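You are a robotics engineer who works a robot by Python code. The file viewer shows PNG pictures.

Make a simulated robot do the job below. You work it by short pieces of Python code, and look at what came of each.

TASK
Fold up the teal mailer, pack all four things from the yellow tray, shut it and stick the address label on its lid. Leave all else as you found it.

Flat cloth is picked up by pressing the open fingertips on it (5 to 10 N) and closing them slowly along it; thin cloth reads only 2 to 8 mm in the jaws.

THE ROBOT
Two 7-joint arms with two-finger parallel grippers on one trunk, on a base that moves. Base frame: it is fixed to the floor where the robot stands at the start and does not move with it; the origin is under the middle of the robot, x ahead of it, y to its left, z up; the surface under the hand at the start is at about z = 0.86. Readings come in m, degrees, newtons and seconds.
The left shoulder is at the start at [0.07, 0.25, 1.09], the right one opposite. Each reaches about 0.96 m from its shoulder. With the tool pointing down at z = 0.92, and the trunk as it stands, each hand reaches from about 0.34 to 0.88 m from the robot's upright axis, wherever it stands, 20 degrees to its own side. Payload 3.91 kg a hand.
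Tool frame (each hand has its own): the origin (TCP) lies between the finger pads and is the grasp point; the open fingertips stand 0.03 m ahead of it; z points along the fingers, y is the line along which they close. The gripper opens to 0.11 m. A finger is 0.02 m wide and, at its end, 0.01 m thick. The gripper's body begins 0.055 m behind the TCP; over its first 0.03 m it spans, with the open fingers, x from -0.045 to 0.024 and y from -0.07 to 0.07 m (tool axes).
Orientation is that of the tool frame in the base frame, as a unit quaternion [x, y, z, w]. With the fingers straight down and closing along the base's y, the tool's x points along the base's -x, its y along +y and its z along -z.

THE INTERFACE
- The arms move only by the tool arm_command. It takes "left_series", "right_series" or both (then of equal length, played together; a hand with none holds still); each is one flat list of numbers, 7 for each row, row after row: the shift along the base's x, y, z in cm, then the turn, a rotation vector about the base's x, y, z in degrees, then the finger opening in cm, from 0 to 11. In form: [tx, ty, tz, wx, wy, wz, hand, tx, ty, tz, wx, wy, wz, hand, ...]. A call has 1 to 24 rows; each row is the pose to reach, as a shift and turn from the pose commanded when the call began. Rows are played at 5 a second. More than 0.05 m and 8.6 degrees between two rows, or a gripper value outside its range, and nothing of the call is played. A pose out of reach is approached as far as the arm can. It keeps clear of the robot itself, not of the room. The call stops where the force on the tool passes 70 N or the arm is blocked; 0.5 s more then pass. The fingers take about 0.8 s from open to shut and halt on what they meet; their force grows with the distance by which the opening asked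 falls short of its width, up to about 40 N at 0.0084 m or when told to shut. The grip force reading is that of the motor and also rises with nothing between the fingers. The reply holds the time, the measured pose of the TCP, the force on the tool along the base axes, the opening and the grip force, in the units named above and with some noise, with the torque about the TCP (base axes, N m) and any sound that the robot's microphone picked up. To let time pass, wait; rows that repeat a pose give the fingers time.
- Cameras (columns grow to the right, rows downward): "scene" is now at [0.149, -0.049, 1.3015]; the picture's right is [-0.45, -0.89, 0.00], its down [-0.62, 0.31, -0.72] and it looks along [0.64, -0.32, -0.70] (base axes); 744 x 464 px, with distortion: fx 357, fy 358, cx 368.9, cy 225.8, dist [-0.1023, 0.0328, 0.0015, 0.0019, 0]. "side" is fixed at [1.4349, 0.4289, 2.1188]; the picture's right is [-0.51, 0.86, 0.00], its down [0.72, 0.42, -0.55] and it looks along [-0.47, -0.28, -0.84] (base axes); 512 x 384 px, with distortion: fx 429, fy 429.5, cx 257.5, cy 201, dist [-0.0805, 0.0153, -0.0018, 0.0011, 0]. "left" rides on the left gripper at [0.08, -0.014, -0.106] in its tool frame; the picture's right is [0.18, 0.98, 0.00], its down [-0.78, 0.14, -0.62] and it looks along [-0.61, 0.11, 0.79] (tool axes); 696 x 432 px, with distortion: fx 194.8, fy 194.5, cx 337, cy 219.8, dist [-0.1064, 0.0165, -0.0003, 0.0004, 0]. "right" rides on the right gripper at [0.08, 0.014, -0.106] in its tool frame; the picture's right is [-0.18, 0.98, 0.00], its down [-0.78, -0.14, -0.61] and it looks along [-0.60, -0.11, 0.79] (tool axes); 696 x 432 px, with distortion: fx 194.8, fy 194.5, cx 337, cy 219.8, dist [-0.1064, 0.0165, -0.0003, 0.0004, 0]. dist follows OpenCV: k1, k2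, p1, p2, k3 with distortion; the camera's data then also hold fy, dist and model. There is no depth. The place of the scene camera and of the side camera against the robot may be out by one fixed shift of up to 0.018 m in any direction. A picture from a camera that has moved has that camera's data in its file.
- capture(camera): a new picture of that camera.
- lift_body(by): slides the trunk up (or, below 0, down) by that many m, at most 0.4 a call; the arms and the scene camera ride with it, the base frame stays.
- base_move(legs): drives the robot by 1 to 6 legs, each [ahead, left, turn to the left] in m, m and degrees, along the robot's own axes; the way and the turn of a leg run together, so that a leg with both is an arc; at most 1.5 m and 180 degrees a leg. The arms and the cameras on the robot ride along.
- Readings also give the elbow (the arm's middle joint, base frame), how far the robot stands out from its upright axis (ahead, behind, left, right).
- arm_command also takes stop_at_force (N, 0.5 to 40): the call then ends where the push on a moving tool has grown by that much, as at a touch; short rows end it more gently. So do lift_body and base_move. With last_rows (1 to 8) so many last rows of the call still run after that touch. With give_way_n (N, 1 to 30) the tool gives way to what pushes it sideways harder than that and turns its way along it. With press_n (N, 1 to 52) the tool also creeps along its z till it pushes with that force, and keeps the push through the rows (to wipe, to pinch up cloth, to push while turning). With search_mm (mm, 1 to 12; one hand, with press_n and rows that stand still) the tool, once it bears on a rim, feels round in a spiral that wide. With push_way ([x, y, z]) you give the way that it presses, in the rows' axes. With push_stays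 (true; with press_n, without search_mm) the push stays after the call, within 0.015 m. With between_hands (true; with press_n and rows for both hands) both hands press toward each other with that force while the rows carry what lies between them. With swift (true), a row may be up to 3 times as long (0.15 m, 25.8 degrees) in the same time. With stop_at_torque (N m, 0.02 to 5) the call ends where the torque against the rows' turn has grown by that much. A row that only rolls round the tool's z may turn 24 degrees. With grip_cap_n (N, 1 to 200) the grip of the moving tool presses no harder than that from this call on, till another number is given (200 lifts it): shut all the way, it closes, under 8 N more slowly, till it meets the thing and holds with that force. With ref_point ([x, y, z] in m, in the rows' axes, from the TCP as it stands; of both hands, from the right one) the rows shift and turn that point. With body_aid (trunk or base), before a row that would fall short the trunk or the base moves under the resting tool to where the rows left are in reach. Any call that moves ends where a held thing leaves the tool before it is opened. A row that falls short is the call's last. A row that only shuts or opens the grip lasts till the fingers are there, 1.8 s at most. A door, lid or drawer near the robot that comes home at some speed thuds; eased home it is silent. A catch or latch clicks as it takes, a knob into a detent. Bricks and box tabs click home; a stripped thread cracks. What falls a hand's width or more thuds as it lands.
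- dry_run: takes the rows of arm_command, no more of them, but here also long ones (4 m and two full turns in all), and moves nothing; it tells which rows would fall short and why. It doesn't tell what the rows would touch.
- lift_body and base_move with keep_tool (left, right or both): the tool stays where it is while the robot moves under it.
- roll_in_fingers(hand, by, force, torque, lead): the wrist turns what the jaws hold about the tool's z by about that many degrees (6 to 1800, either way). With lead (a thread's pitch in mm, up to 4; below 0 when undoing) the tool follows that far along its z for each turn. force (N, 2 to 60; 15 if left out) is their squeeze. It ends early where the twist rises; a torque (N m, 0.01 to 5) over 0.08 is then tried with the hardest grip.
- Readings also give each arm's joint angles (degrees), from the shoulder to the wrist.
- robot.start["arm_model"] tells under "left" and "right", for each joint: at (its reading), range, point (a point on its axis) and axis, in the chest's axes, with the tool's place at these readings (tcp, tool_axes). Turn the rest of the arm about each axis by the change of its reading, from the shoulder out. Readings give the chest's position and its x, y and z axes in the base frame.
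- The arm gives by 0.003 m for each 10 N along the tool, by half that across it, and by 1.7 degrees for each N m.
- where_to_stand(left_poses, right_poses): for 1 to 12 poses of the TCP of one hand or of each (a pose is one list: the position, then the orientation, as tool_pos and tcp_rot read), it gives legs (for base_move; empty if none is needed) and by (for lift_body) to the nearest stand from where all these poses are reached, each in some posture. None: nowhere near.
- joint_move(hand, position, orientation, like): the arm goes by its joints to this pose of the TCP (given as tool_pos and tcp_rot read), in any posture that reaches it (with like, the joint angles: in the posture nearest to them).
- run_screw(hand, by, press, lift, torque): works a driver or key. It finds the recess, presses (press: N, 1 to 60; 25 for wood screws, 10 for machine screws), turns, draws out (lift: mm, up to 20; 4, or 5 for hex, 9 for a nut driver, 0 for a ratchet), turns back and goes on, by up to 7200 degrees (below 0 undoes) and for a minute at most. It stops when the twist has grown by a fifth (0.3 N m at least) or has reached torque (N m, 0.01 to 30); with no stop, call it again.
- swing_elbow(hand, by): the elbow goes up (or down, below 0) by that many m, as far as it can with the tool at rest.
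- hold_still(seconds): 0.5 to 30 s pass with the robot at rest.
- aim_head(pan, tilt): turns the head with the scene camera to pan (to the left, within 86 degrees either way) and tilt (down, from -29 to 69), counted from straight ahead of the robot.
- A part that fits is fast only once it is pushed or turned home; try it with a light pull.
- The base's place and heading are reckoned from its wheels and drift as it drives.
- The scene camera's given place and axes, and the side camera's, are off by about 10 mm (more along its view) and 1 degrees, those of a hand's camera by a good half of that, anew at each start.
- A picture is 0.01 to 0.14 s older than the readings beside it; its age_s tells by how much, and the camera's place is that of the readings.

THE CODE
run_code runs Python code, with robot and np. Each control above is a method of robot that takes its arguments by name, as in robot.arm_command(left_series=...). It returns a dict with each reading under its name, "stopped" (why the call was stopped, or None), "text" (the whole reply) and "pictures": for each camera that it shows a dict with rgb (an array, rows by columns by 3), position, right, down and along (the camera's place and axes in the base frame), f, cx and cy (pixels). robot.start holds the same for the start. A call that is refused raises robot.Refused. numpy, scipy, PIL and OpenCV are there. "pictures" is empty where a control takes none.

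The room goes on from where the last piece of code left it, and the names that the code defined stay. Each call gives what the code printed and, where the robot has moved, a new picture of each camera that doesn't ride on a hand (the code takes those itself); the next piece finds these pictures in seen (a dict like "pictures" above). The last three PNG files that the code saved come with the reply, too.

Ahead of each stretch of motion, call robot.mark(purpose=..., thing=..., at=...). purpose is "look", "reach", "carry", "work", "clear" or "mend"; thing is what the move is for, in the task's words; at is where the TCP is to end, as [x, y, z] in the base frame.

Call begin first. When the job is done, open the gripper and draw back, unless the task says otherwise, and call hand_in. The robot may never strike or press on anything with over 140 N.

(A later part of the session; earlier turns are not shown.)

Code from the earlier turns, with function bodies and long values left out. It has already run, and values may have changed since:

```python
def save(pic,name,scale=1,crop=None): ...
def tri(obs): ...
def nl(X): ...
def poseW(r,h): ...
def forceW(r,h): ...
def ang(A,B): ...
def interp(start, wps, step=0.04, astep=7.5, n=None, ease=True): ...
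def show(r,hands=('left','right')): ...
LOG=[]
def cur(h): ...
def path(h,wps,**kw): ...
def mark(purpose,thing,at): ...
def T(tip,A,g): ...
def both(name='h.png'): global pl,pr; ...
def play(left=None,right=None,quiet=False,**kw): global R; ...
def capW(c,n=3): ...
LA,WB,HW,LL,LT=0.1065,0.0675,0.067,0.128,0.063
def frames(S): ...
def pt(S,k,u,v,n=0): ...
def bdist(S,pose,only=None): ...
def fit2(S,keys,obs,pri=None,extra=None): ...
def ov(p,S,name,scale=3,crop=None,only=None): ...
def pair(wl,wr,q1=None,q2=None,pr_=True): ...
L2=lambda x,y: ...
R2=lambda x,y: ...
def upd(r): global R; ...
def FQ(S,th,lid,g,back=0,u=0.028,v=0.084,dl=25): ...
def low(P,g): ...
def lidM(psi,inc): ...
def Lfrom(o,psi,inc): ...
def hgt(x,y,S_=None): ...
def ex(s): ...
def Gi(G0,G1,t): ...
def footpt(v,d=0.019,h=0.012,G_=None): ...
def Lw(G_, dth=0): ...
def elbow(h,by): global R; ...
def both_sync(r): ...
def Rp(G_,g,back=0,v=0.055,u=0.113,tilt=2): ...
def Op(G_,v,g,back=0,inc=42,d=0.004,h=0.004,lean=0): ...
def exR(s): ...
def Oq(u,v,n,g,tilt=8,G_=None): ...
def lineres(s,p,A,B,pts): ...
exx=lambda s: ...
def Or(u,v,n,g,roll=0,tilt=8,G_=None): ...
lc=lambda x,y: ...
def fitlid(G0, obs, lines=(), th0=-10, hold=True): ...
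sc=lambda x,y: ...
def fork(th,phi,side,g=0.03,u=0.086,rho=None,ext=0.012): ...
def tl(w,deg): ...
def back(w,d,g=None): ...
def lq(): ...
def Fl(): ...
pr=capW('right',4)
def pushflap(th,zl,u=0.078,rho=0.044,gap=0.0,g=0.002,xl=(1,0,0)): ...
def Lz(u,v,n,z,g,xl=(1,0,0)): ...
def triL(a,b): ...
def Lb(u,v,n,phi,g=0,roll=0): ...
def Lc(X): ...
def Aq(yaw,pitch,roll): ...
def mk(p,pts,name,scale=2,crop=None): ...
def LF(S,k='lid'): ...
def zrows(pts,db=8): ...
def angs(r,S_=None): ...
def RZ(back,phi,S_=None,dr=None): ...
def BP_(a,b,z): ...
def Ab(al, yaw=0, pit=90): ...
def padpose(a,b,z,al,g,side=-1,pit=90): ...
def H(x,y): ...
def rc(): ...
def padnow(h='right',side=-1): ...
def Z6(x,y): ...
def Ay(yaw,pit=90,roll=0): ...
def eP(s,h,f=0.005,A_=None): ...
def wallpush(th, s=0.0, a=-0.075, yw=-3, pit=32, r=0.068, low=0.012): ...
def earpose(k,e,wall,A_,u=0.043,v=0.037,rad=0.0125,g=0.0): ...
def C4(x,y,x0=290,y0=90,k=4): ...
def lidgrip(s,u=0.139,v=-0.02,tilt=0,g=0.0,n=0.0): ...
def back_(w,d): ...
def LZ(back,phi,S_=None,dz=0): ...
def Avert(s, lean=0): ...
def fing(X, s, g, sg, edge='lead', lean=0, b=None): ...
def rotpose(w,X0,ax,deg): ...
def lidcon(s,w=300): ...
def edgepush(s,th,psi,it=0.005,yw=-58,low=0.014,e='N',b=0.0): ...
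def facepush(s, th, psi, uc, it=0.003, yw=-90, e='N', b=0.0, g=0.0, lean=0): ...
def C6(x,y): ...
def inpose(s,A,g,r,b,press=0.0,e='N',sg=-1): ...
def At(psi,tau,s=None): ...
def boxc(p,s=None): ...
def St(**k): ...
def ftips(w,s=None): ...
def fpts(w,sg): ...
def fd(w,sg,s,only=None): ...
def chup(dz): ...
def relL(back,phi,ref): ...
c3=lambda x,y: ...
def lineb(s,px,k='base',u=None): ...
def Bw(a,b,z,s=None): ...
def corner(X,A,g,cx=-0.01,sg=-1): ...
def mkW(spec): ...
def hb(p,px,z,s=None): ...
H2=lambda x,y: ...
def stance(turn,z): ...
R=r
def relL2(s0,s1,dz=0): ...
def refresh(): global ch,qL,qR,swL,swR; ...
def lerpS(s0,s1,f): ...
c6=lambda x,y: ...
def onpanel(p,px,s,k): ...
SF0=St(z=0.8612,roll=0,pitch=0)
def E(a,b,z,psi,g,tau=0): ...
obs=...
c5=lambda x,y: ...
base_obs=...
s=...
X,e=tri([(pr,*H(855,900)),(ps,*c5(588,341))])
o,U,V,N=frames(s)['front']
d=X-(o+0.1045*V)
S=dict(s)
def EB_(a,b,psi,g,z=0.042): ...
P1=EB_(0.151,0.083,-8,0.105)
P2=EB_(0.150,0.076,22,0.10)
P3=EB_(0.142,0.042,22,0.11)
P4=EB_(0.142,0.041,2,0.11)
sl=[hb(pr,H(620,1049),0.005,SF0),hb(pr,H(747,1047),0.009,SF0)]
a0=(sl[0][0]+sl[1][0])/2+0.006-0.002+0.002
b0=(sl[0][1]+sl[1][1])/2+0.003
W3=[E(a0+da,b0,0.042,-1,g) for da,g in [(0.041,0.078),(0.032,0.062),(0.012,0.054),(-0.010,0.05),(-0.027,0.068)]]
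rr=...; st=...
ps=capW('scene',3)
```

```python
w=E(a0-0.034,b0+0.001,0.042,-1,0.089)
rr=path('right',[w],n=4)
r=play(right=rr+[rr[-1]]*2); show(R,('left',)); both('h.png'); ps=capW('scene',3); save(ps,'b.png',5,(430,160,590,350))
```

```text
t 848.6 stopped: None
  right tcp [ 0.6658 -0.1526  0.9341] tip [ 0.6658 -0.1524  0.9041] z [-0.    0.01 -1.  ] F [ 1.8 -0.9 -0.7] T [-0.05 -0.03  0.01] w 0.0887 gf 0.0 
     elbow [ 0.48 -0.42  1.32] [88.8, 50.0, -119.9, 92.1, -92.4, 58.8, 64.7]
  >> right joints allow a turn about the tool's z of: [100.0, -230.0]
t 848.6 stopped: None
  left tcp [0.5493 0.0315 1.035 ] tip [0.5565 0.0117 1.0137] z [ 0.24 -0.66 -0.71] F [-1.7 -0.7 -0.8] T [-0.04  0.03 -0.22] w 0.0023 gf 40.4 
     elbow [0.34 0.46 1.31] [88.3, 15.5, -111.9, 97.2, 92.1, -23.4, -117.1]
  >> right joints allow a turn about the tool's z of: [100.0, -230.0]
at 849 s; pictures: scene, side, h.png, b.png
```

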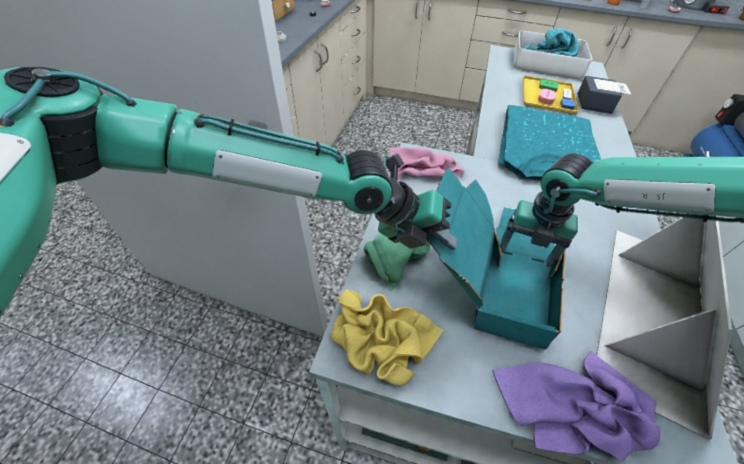

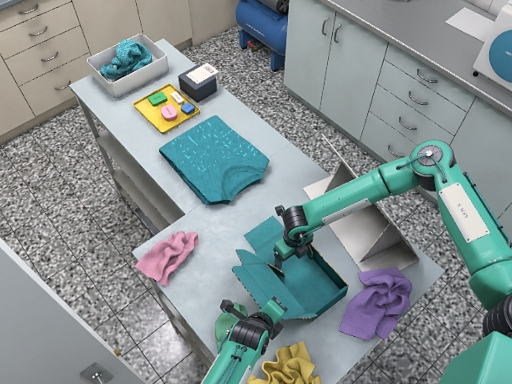

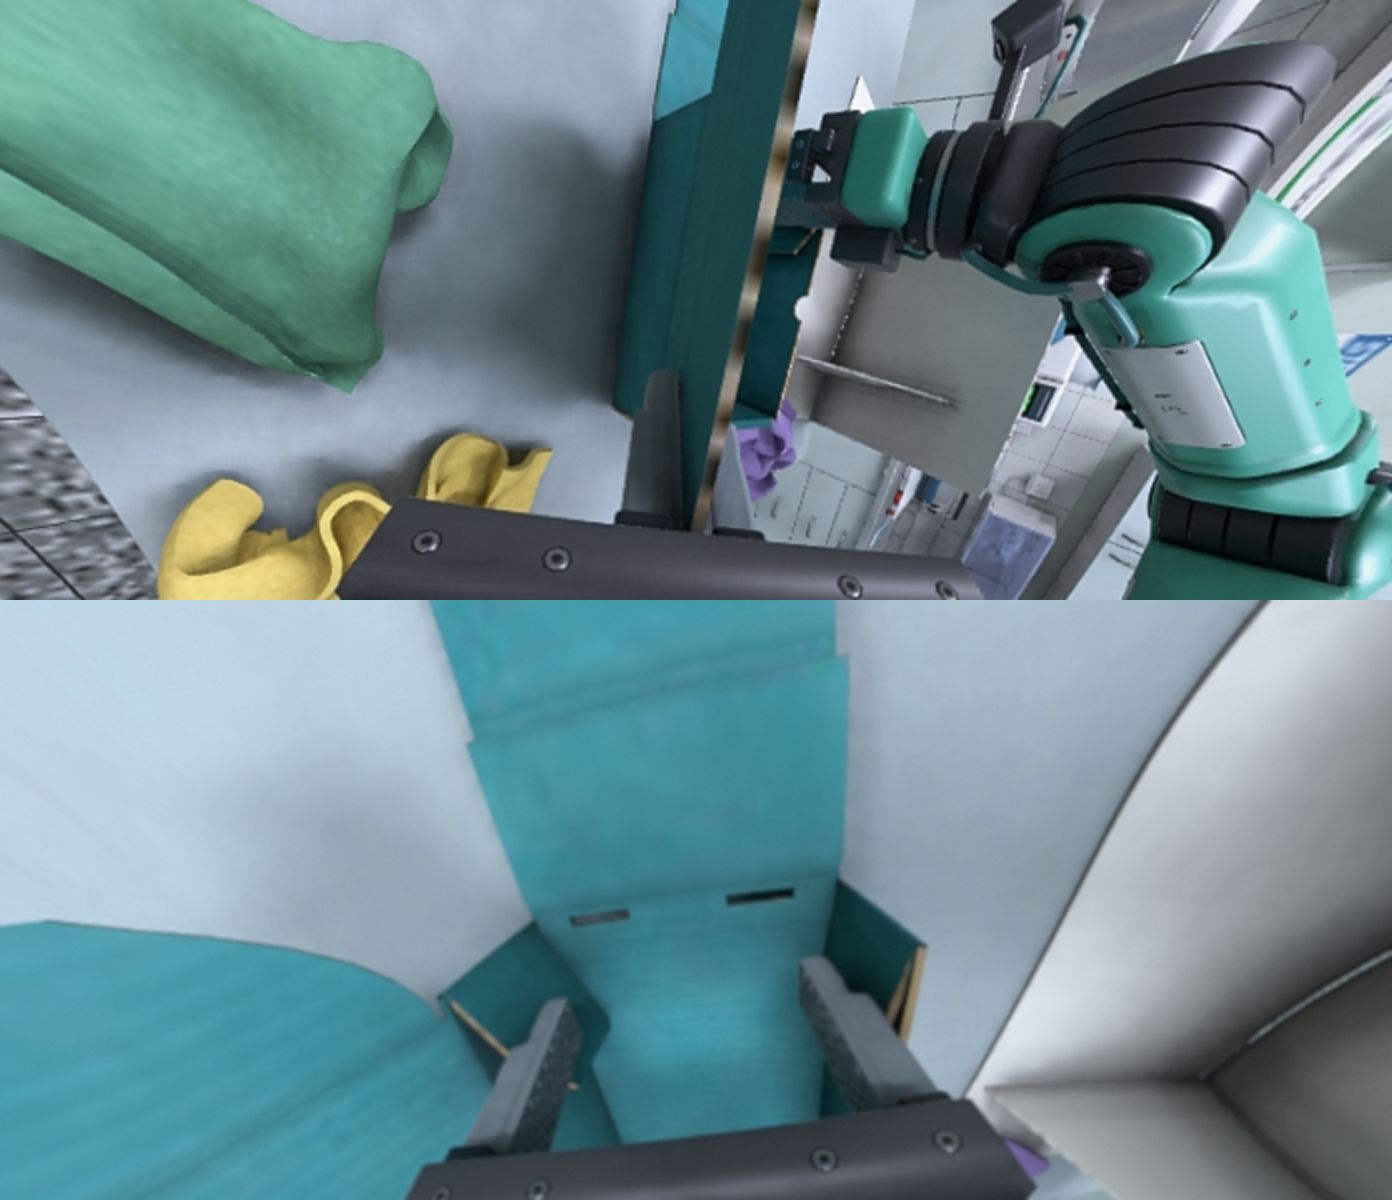

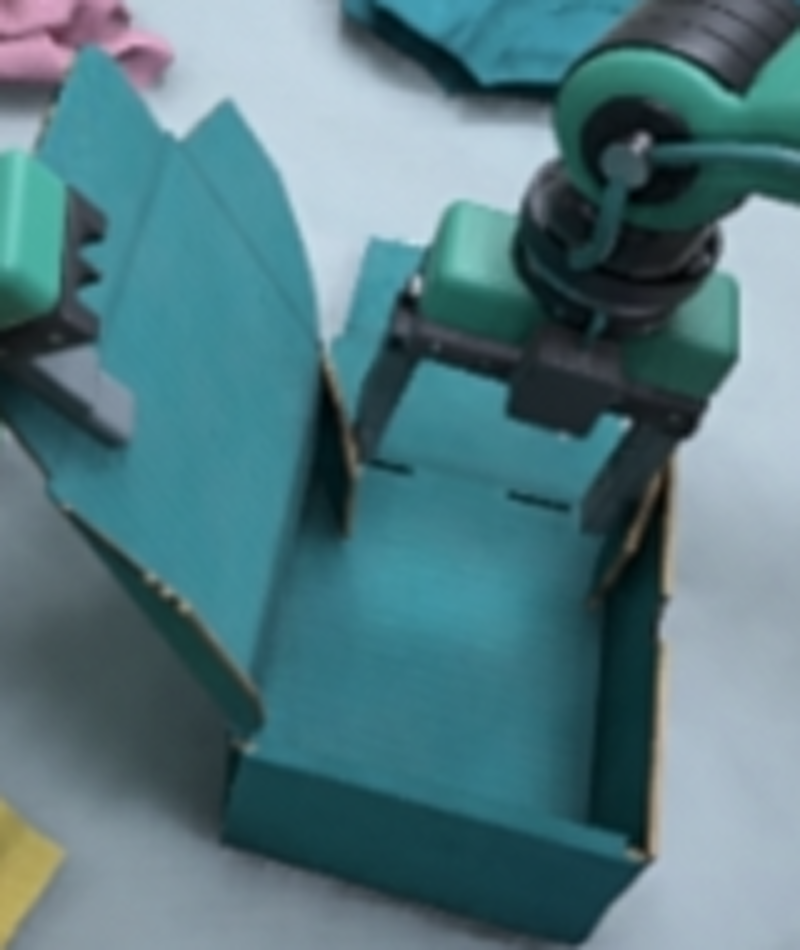

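```python
for r_ in LOG:
    if 770<r_['t']<796: 
        p,A_=poseW(r_,'right'); print(r_['t'],(p+0.03*A_[:,2]).round(3),A_[:,2].round(2),r_['right_width'],forceW(r_,'right').round(1),'L',poseW(r_,'left')[0].round(3),poseW(r_,'left')[1][:,2].round(2))
```

```text
773.9 [ 0.769 -0.117  0.863] [-0. -0. -1.] 0.0549 [-3.6  0.9 29.6] L [0.563 0.009 0.908] [ 0.67 -0.08 -0.73]
776.5 [ 0.769 -0.116  0.863] [ 0. -0. -1.] 0.0551 [-3.2  1.9 29.5] L [ 0.626 -0.062  0.921] [ 0.79  0.21 -0.58]
780.0 [ 0.769 -0.117  0.863] [ 0. -0. -1.] 0.0551 [-2.3 -0.1 29. ] L [0.548 0.111 1.088] [ 0.47 -0.58 -0.67]
782.4 [ 0.769 -0.117  0.863] [ 0. -0. -1.] 0.0551 [-3.5  0.  29.3] L [0.667 0.122 1.044] [ 0.21 -0.75 -0.63]
783.2 [ 0.769 -0.117  0.863] [ 0. -0. -1.] 0.0551 [-4.2  0.6 29.5] L [0.675 0.092 1.017] [ 0.22 -0.75 -0.62]
784.1 [ 0.769 -0.117  0.863] [ 0. -0. -1.] 0.0551 [-3.6 -0.3 29.2] L [0.674 0.092 1.015] [ 0.22 -0.74 -0.63]
785.3 [ 0.769 -0.117  0.863] [ 0. -0. -1.] 0.055 [-3.5 -1.  30. ] L [0.669 0.063 1.029] [ 0.23 -0.7  -0.67]
789.0 [ 0.432 -0.09   0.878] [-0.  0. -1.] 0.0 [-0.5  0.2  0.3] L [0.68  0.057 1.037] [ 0.19 -0.7  -0.69]
791.5 [ 0.5   -0.109  0.964] [-0.    0.01 -1.  ] 0.0 [-0.6  0.6  0.1] L [0.681 0.057 1.038] [ 0.2  -0.69 -0.69]
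793.4 [ 0.598 -0.122  0.96 ] [-0. -0. -1.] 0.0 [-2.1 -0.1  0.7] L [0.67  0.046 1.027] [ 0.23 -0.7  -0.68]
795.1 [ 0.617 -0.13   0.936] [ 0.01 -0.   -1.  ] 0.0698 [-0.2  1.3  6.3] L [0.669 0.046 1.026] [ 0.23 -0.7  -0.68]
at 849 s; pictures: none, as the robot has not moved
```

```python
SP=St(x=0.593,y=-0.140,z=0.8612+0.1065*np.sin(np.radians(6)),yaw=-4.5,pitch=-6,roll=0,back=87,lid=-26,front=87,eFF=88,eBF=88,sideF=-2,innF=0)
wl=LZ(87,61,SP); print(cur('left')[0],wl[0],ang(cur('left')[1],wl[1]),boxc(pt(SP,'innF',0.069,0),SF0))
Wx=[E(a0-0.036,b0+0.004,0.042,-1,0.097)]
Wy=[E(a0-0.012,b0+0.002,0.045,-3,0.045),E(a0+0.035,b0+0.002,0.058,-15,0.01),E(0.20,0.0,0.072,-55,0.0),E(0.262,0.0,0.066,-90,0.0)]
rr=path('right',Wx,n=2)+Wx+interp(Wx[0],Wy[:2],n=6)+interp(Wy[1],Wy[2:],n=11)
rl=[cur('left')]*7+path('left',[wl],n=12)
rl+=[rl[-1]]*(len(rr)-len(rl))
refresh(); print([pair(a,b,pr_=False) for a,b in zip(rl,rr)][::3]); pair(wl,rr[-1])
mark('reach','far side wall of the mailer',rr[-1][0])
r=play(left=rl,right=rr); rc(); both('h.png'); ps=capW('scene',3); ov(ps,SP,'b.png',5,(430,160,590,350)); ov(pr,SP,'a.png',2,(0,0,696,330))
```

```text
[0.5493 0.0308 1.034 ] [0.5208 0.0081 1.0528] 13.925849431709446 [0.2425 0.0006 0.0323]
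[(0.099, np.float64(0.058), np.float64(0.272)), (0.104, np.float64(0.06), np.float64(0.272)), (0.145, np.float64(0.069), np.float64(0.272)), (0.171, np.float64(0.076), np.float64(0.28)), (0.206, np.float64(0.085), np.float64(0.289)), (0.226, np.float64(0.093), np.float64(0.296)), (np.float64(0.209), np.float64(0.092), np.float64(0.301))]
[  91.   12. -111.  105.   64.  -36.  -92.] 0.0 [  82.   28. -112.   36.  -73.   69.  117.] 0.0 arm 0.2 g 0.271 door 0.301 board 0.092
t 853.1 stopped: None
  left tcp [0.521  0.0094 1.0535] tip [ 0.5312 -0.0061  1.0299] z [ 0.34 -0.51 -0.79] F [1.2 1.2 1.3] T [-0.02 -0.02  0.02] w 0.0023 gf 40.1 
     elbow [0.35 0.43 1.35] [94.7, 10.8, -114.1, 105.3, 64.2, -32.4, -89.2]
  right tcp [ 0.8606 -0.163   0.9566] tip [ 0.8607 -0.1632  0.9266] z [ 0. -0. -1.] F [ 0.1 -0.8  0.5] T [ 0.   -0.01  0.  ] w 0.0 gf 27.8 
     elbow [ 0.53 -0.28  1.28] [83.1, 29.5, -113.6, 38.5, -72.2, 68.4, 117.6]
  >> left joints allow a turn about the tool's z of: [220.0, -320.0]
  >> right joints allow a turn about the tool's z of: [60.0, -290.0]
swivel 24 [0.095 0.102 0.204 0.225 0.155] door 0.3 arms 0.207
at 853 s; pictures: scene, side, h.png, b.png, a.png
```

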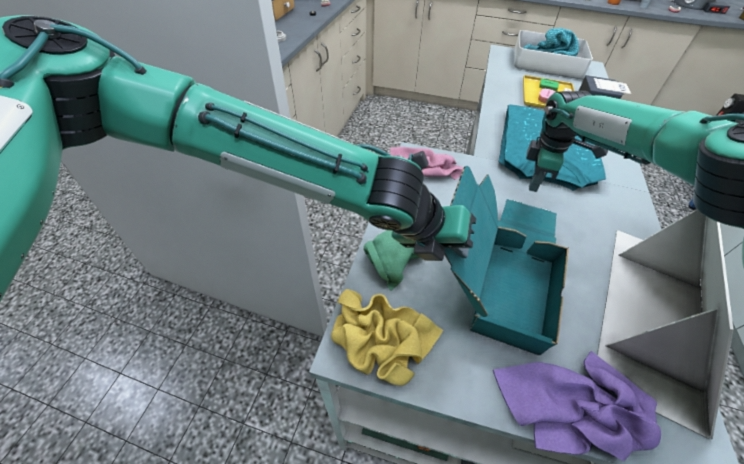

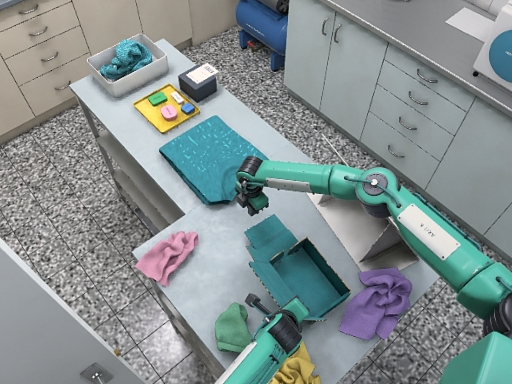

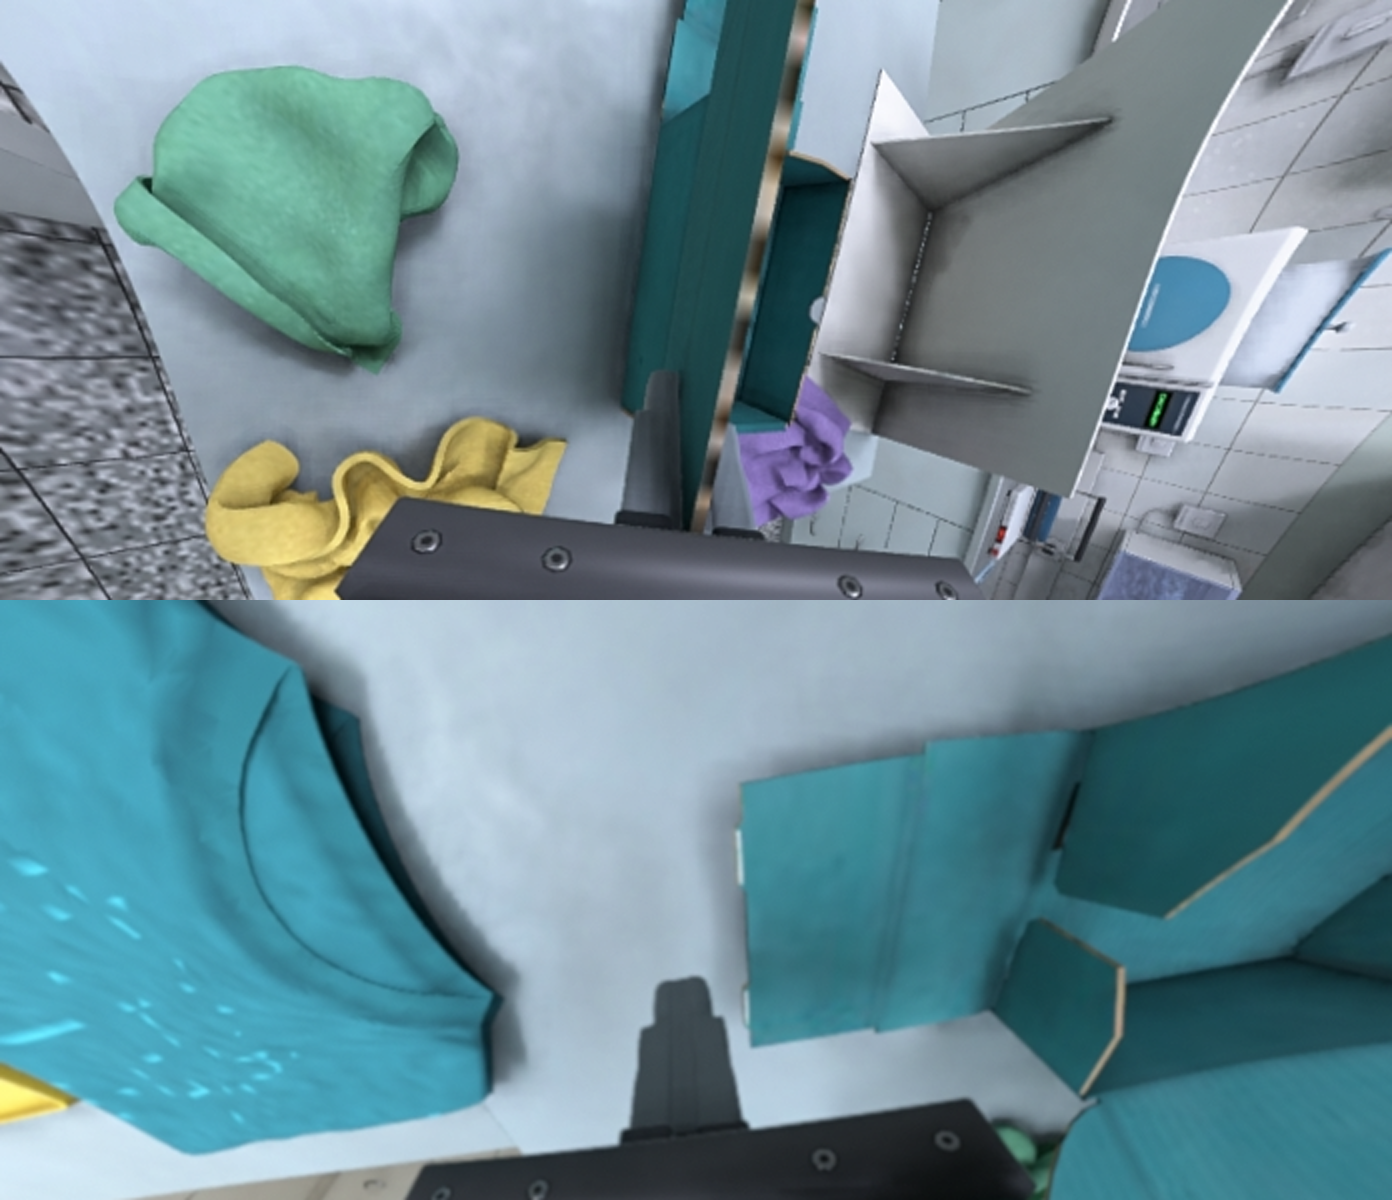

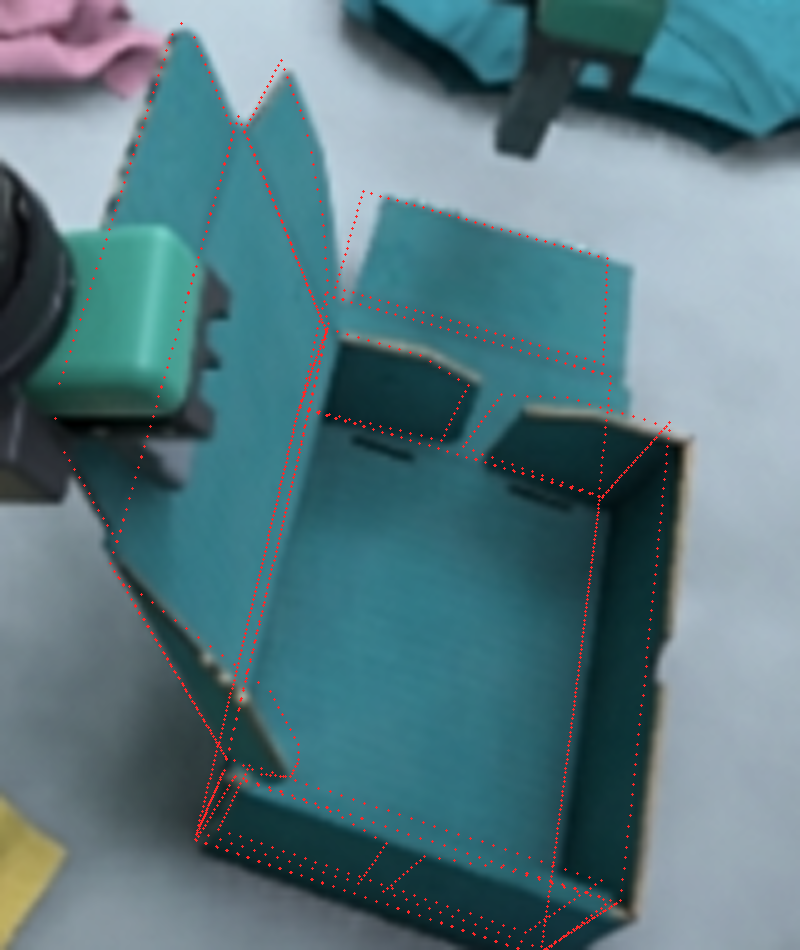

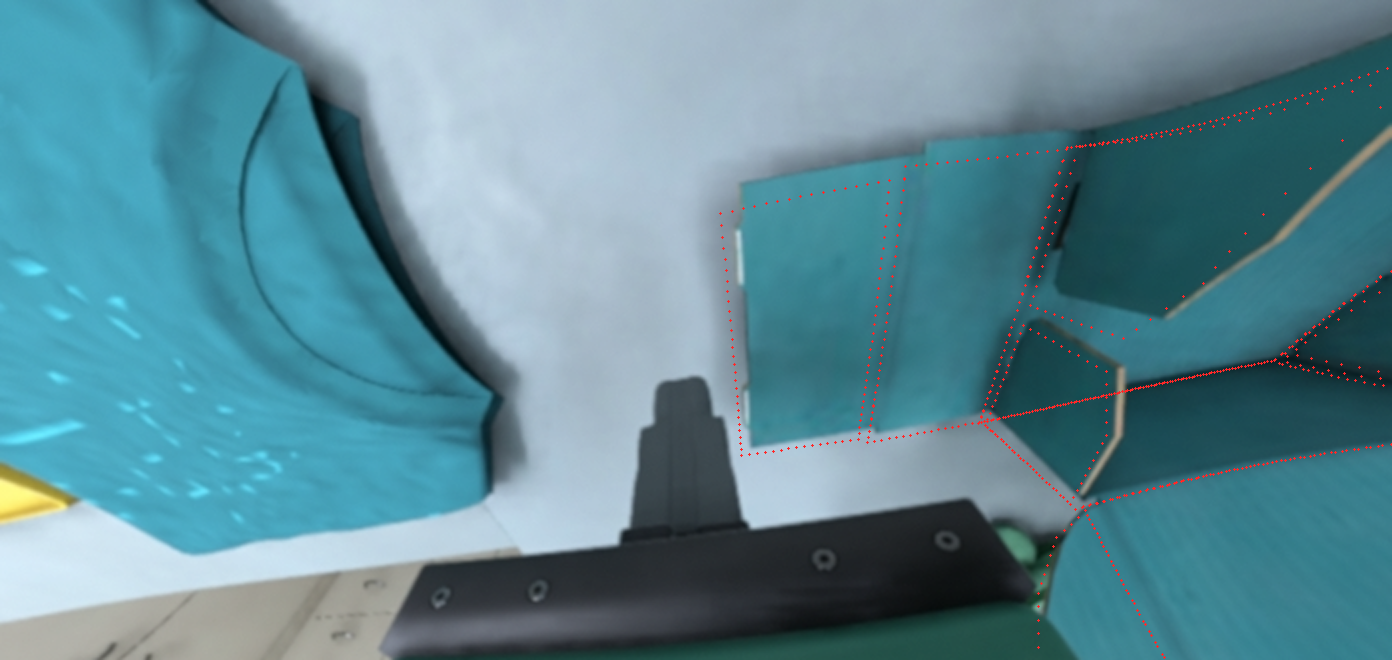

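```python
h6=lambda x,y:H(x,y+600)
obs=[(pr,'innF',(0.066,-0.06,0.001),h6(741,183),1),(pr,'innF',(0.066,0.06,0.001),h6(752,445),1),(pr,'sideF',(0.069,-0.067,0.001),h6(926,142),1),(pr,'sideF',(0.069,0.067,0.001),h6(876,433),1),(pr,'base',(LA,WB,0.001),h6(989,411),0.6),
(ps,'innF',(0.066,0.06,0.001),c5(385,194),0.7),(ps,'innF',(0.066,-0.06,0.001),c5(633,267),0.7),(ps,'base',(LA-0.006,-0.035,0.001),c5(541,498),0.7),(ps,'base',(LA-0.006,0.035,0.001),c5(383,449),0.7),(ps,'front',(0.067,0.1045,0),c5(688,441),0.7),(ps,'front',(0.067,-0.1045,0),c5(630,914),0.7),(ps,'sideN',(0,0.067,-0.001),c5(200,847),0.6),(ps,'lid',(0.128,0.1,0.001),c5(243,128),0.6),(ps,'lid',(0.128,-0.1,0.001),c5(108,545),0.6),(pr,'eBF',(0.061,0.05,0),h6(1121,369),0.3),(pr,'eFF',(0.061,0.05,0),h6(1168,317),0.3)]
s=fit2(SP,['x','y','z','yaw','pitch','roll','front','back','lid','sideF','innF','eFF','eBF'],obs,pri={'z':0.01,'roll':6,'pitch':4,'innF':3,'sideF':4,'back':3})
print([pt(s,'base',a_,b_)[2].round(4) for a_ in(-LA,LA) for b_ in (-WB,WB)],np.round(lidcon(s,1000),1))
print(boxc(pt(s,'innF',0.066,0),SF0),boxc(pt(s,'sideF',0,0),SF0))
ov(pr,s,'a.png',2,(0,0,696,330))
```

```text
{'x': 0.5868, 'y': -0.1431, 'z': 0.8739, 'yaw': -5.8352, 'pitch': -4.5036, 'roll': 0.243, 'front': 85.809, 'back': 86.2362, 'lid': -27.311, 'sideF': 0.0785, 'innF': 2.6298, 'eFF': 92.2275, 'eBF': 85.7539}
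res [-0.5  0.1 -0.6  0.5  0.6 -0.3  0.5 -0.8 -0.2  0.7 -0.3  0.3 -0.6  0.2
 -0.7  0.4 -0.5  0.2 -0.3 -0.2  0.2 -0.  -0.2  0.1  0.1 -1.3 -0.2  0.7
 -0.1 -0.3 -0.1 -0.4  0.2  0.   0.4  0.9  0.5 -0.3]
[np.float64(0.8653), np.float64(0.8659), np.float64(0.882), np.float64(0.8826)] [ 2.5  1.2  1.  -1.1  1.5 -1.2]
[ 0.2332 -0.0087  0.0355] [ 0.0931 -0.0034  0.0211]
at 853 s; pictures: a.png
```

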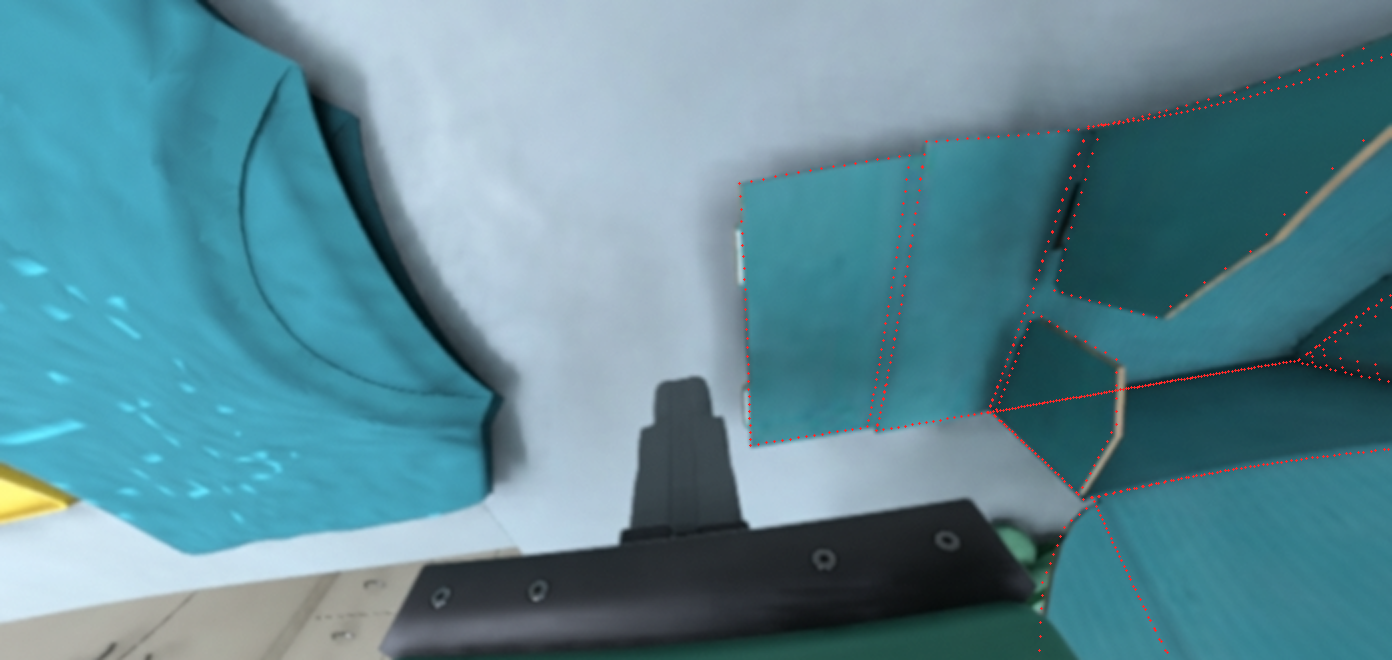

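```python
S=dict(s); S['dustN']=62
Xn=pt(S,'base',-LA,0); Sflat=St(pitch=0,roll=0,z=0.8612); 
d_=Xn-pt(Sflat,'base',-LA,0); Sflat['x']+=d_[0]; Sflat['y']+=d_[1]
bax=frames(S)['base'][2]; c0=cur('left')
def Lf(f):
    w=rotpose(c0,Xn,bax,4.5*f); return (w[0]+np.array([0,0,-0.003*f]),w[1],0.0)
def Sf(f): return lerpS(S,Sflat,f)
pre=edgepush(S,0,2,it=-0.007,yw=-90,low=0.016,e='F')
seq=[(0,edgepush(S,1,2,it=0.002,yw=-90,low=0.016,e='F'))]
for th,psi,f in [(6,3,0),(13,4,0),(21,5,0.05),(30,7,0.2),(40,9,0.4),(50,11,0.6),(60,13,0.8),(69,16,0.95)]:
    seq.append((f,edgepush(Sf(f),th,psi,it=0.004,yw=-90,low=0.016,e='F')))
for th,psi,uc in [(78,22,0.049),(86,30,0.047),(90,42,0.045),(90,55,0.043)]:
    seq.append((1,facepush(Sflat,th,psi,uc,it=0.001,yw=-90,e='F')))
for f,w in seq: print(f,boxc(w[0]+0.03*w[1][:,2],Sflat).round(3),bdist(Sf(f),w,['lid','dustF','tuck'])[0])
rr=path('right',[pre],n=4); rl=[c0]*4; st=pre; f0=0
for i,(f,w) in enumerate(seq):
    k=2 if i<3 else 1
    if i>=9: k=2
    rr+=interp(st,[w],n=k); rl+=[Lf(f0+(f-f0)*(j+1)/k) for j in range(k)]; st=w; f0=f
print(len(rr))
mark('work','far side wall of the mailer',rr[-1][0])
r=play(left=rl[:16],right=rr[:16]); rc(); both('h.png'); ps=capW('scene',3); ov(pr,dict(Sflat,sideF=69,innF=16),'a.png',2,(0,0,696,330))
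```

```text
0 [ 0.254 -0.     0.02 ] 0.068
0 [ 0.25  -0.     0.033] 0.065
0 [ 0.245 -0.     0.051] 0.063
0.05 [ 0.237 -0.     0.069] 0.063
0.2 [ 0.225 -0.     0.085] 0.068
0.4 [ 0.209 -0.     0.099] 0.077
0.6 [ 0.189 -0.     0.11 ] 0.085
0.8 [ 0.168 -0.     0.117] 0.082
0.95 [ 0.145 -0.     0.121] 0.081
1 [ 0.123 -0.     0.122] 0.081
1 [ 0.1   -0.     0.118] 0.078
1 [0.084 0.    0.109] 0.074
1 [0.078 0.    0.1  ] 0.069
24
t 856.8 stopped: None
  left tcp [0.5355 0.0085 1.0495] tip [ 0.5435 -0.0068  1.0249] z [ 0.27 -0.51 -0.82] F [-1.9  1.5  5.2] T [-0.08  0.58 -0.05] w 0.0023 gf 40.4 
     elbow [0.36 0.42 1.36] [95.8, 8.9, -114.8, 100.3, 79.8, -31.4, -100.4]
  right tcp [ 0.7332 -0.1568  1.0126] tip [ 0.7332 -0.1568  0.9826] z [-0. -0. -1.] F [ 0.2 -0.7  1. ] T [-0.03  0.01 -0.01] w 0.0 gf 27.6 
     elbow [ 0.49 -0.4   1.35] [97.3, 47.3, -120.5, 83.3, -81.7, 65.7, 145.7]
  >> left joints allow a turn about the tool's z of: [340.0, -310.0]
  >> right joints allow a turn about the tool's z of: [30.0, -310.0]
swivel 23 [0.152 0.116 0.184 0.195 0.124] door 0.291 arms 0.161
at 857 s; pictures: scene, side, h.png, a.png
```

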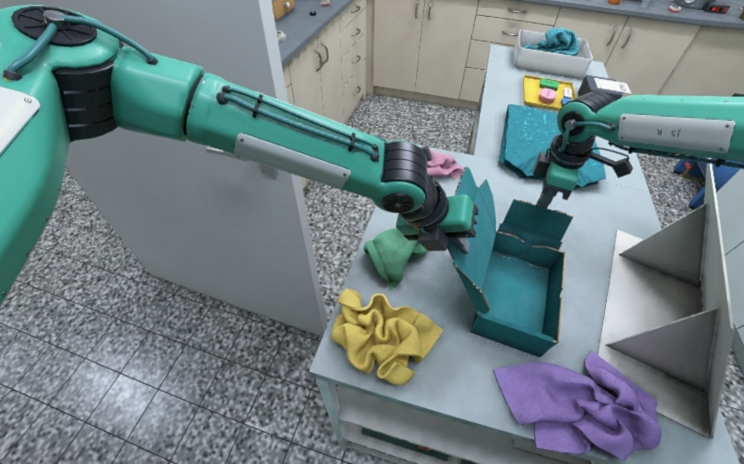

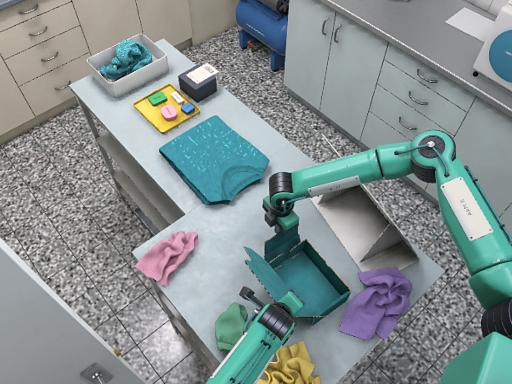

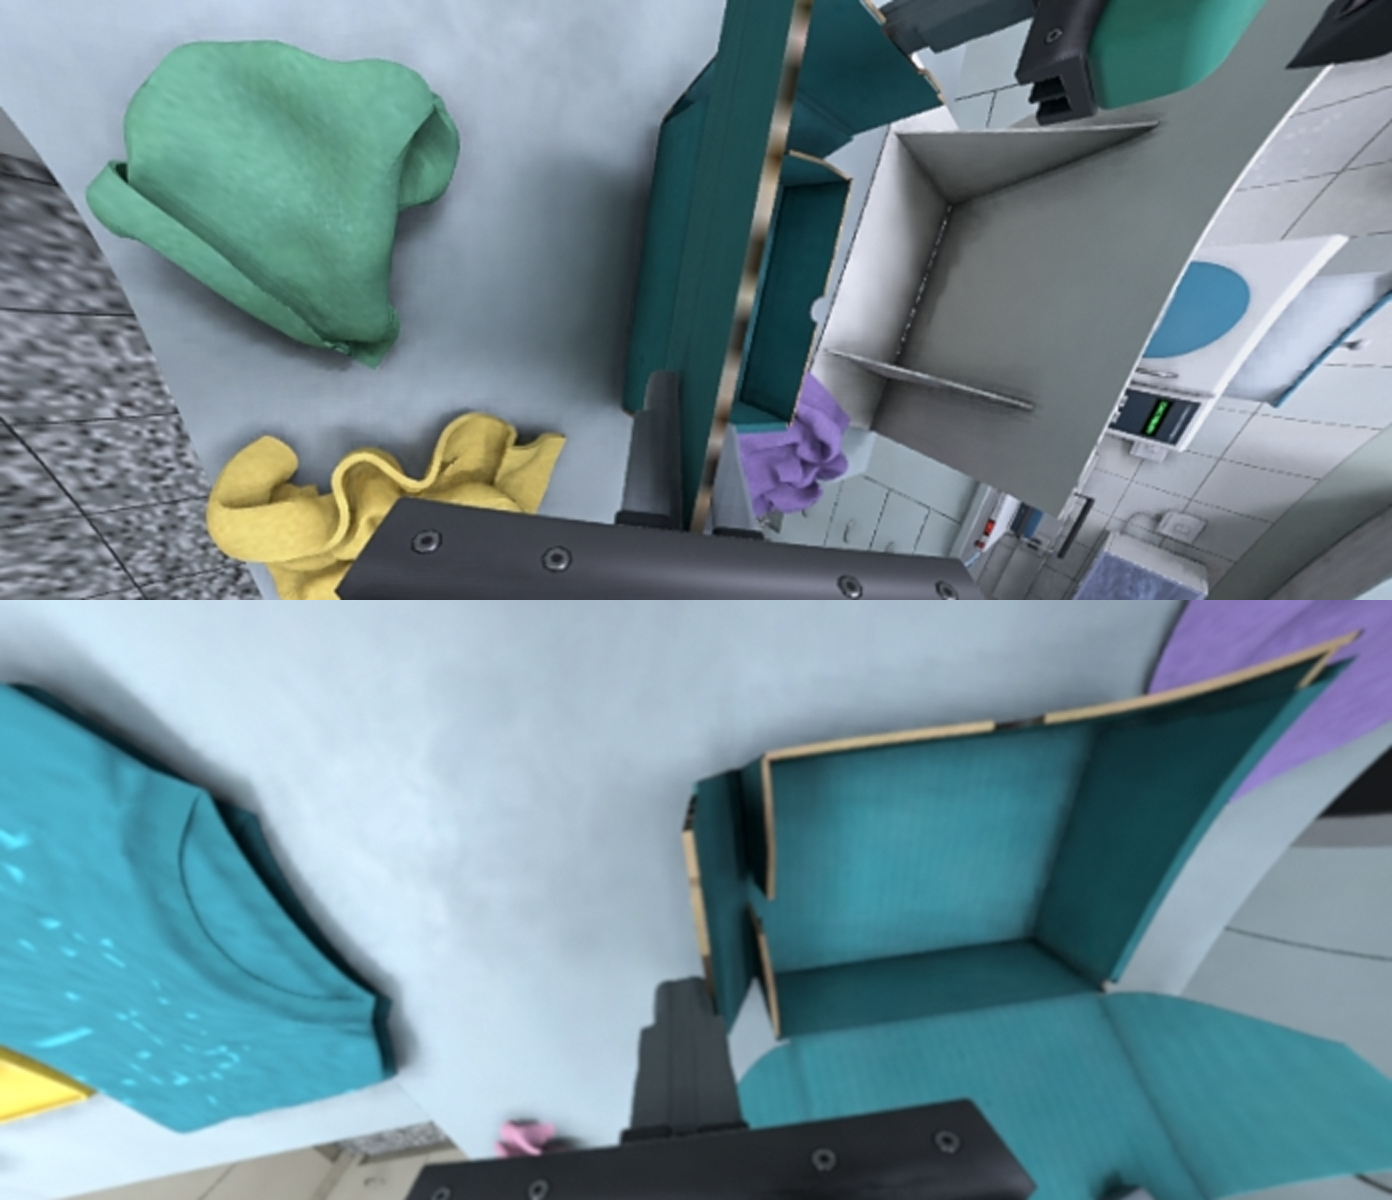

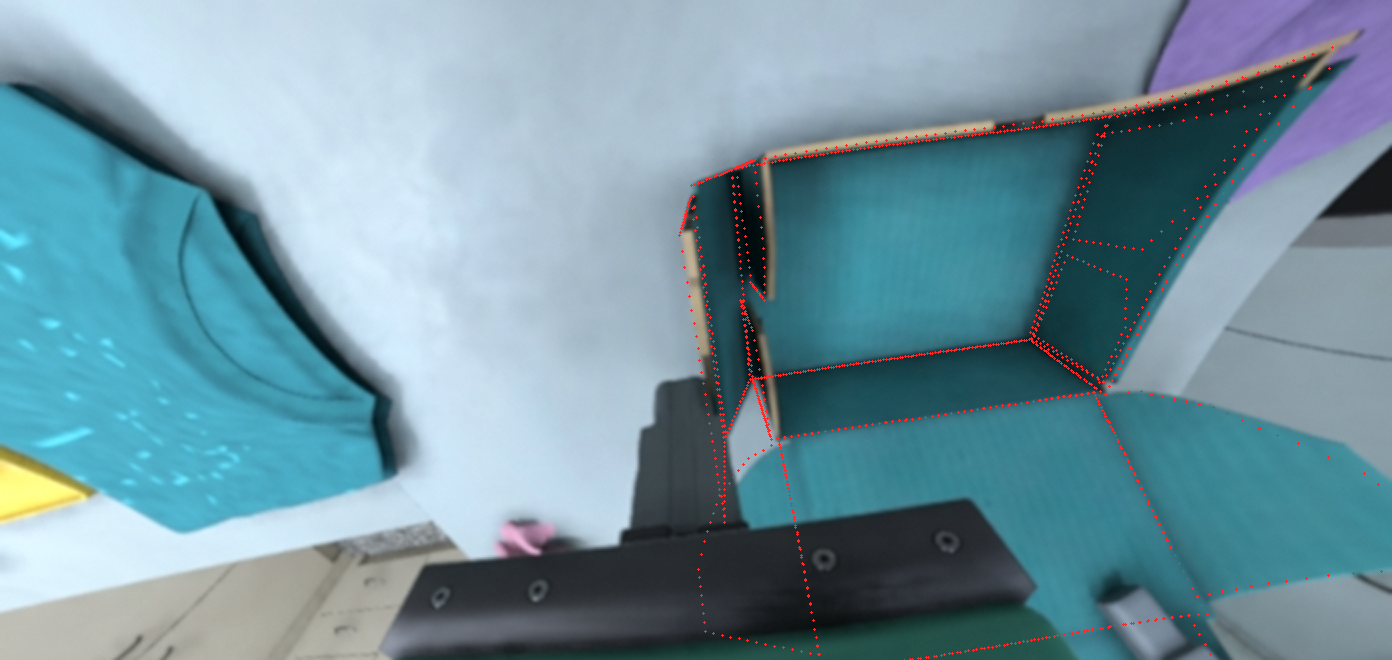

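```python
r=play(right=rr[16:]); show(R,('left',)); rc(); both('h.png'); ov(pr,dict(Sflat,sideF=90,innF=55),'a.png',3,(200,20,560,290))
```

```text
t 858.8 stopped: None
  right tcp [ 0.6623 -0.1509  0.9925] tip [ 0.6622 -0.1509  0.9625] z [-0.  0. -1.] F [ 0.3 -0.1  3. ] T [0.05 0.02 0.  ] w 0.0 gf 27.9 
     elbow [ 0.48 -0.43  1.36] [99.1, 50.9, -124.5, 96.8, -87.3, 62.0, 156.2]
  >> right joints allow a turn about the tool's z of: [20.0, -320.0]
t 858.8 stopped: None
  left tcp [0.5353 0.0087 1.0492] tip [ 0.5434 -0.0065  1.0247] z [ 0.27 -0.51 -0.82] F [-0.5  0.3  3.7] T [-0.12  0.73 -0.06] w 0.0023 gf 39.8 
     elbow [0.36 0.42 1.36] [96.0, 8.9, -114.7, 100.3, 79.7, -31.6, -99.9]
  >> right joints allow a turn about the tool's z of: [20.0, -320.0]
swivel 24 [0.156 0.1   0.175 0.19  0.118] door 0.292 arms 0.113
at 859 s; pictures: scene, side, h.png, a.png
```

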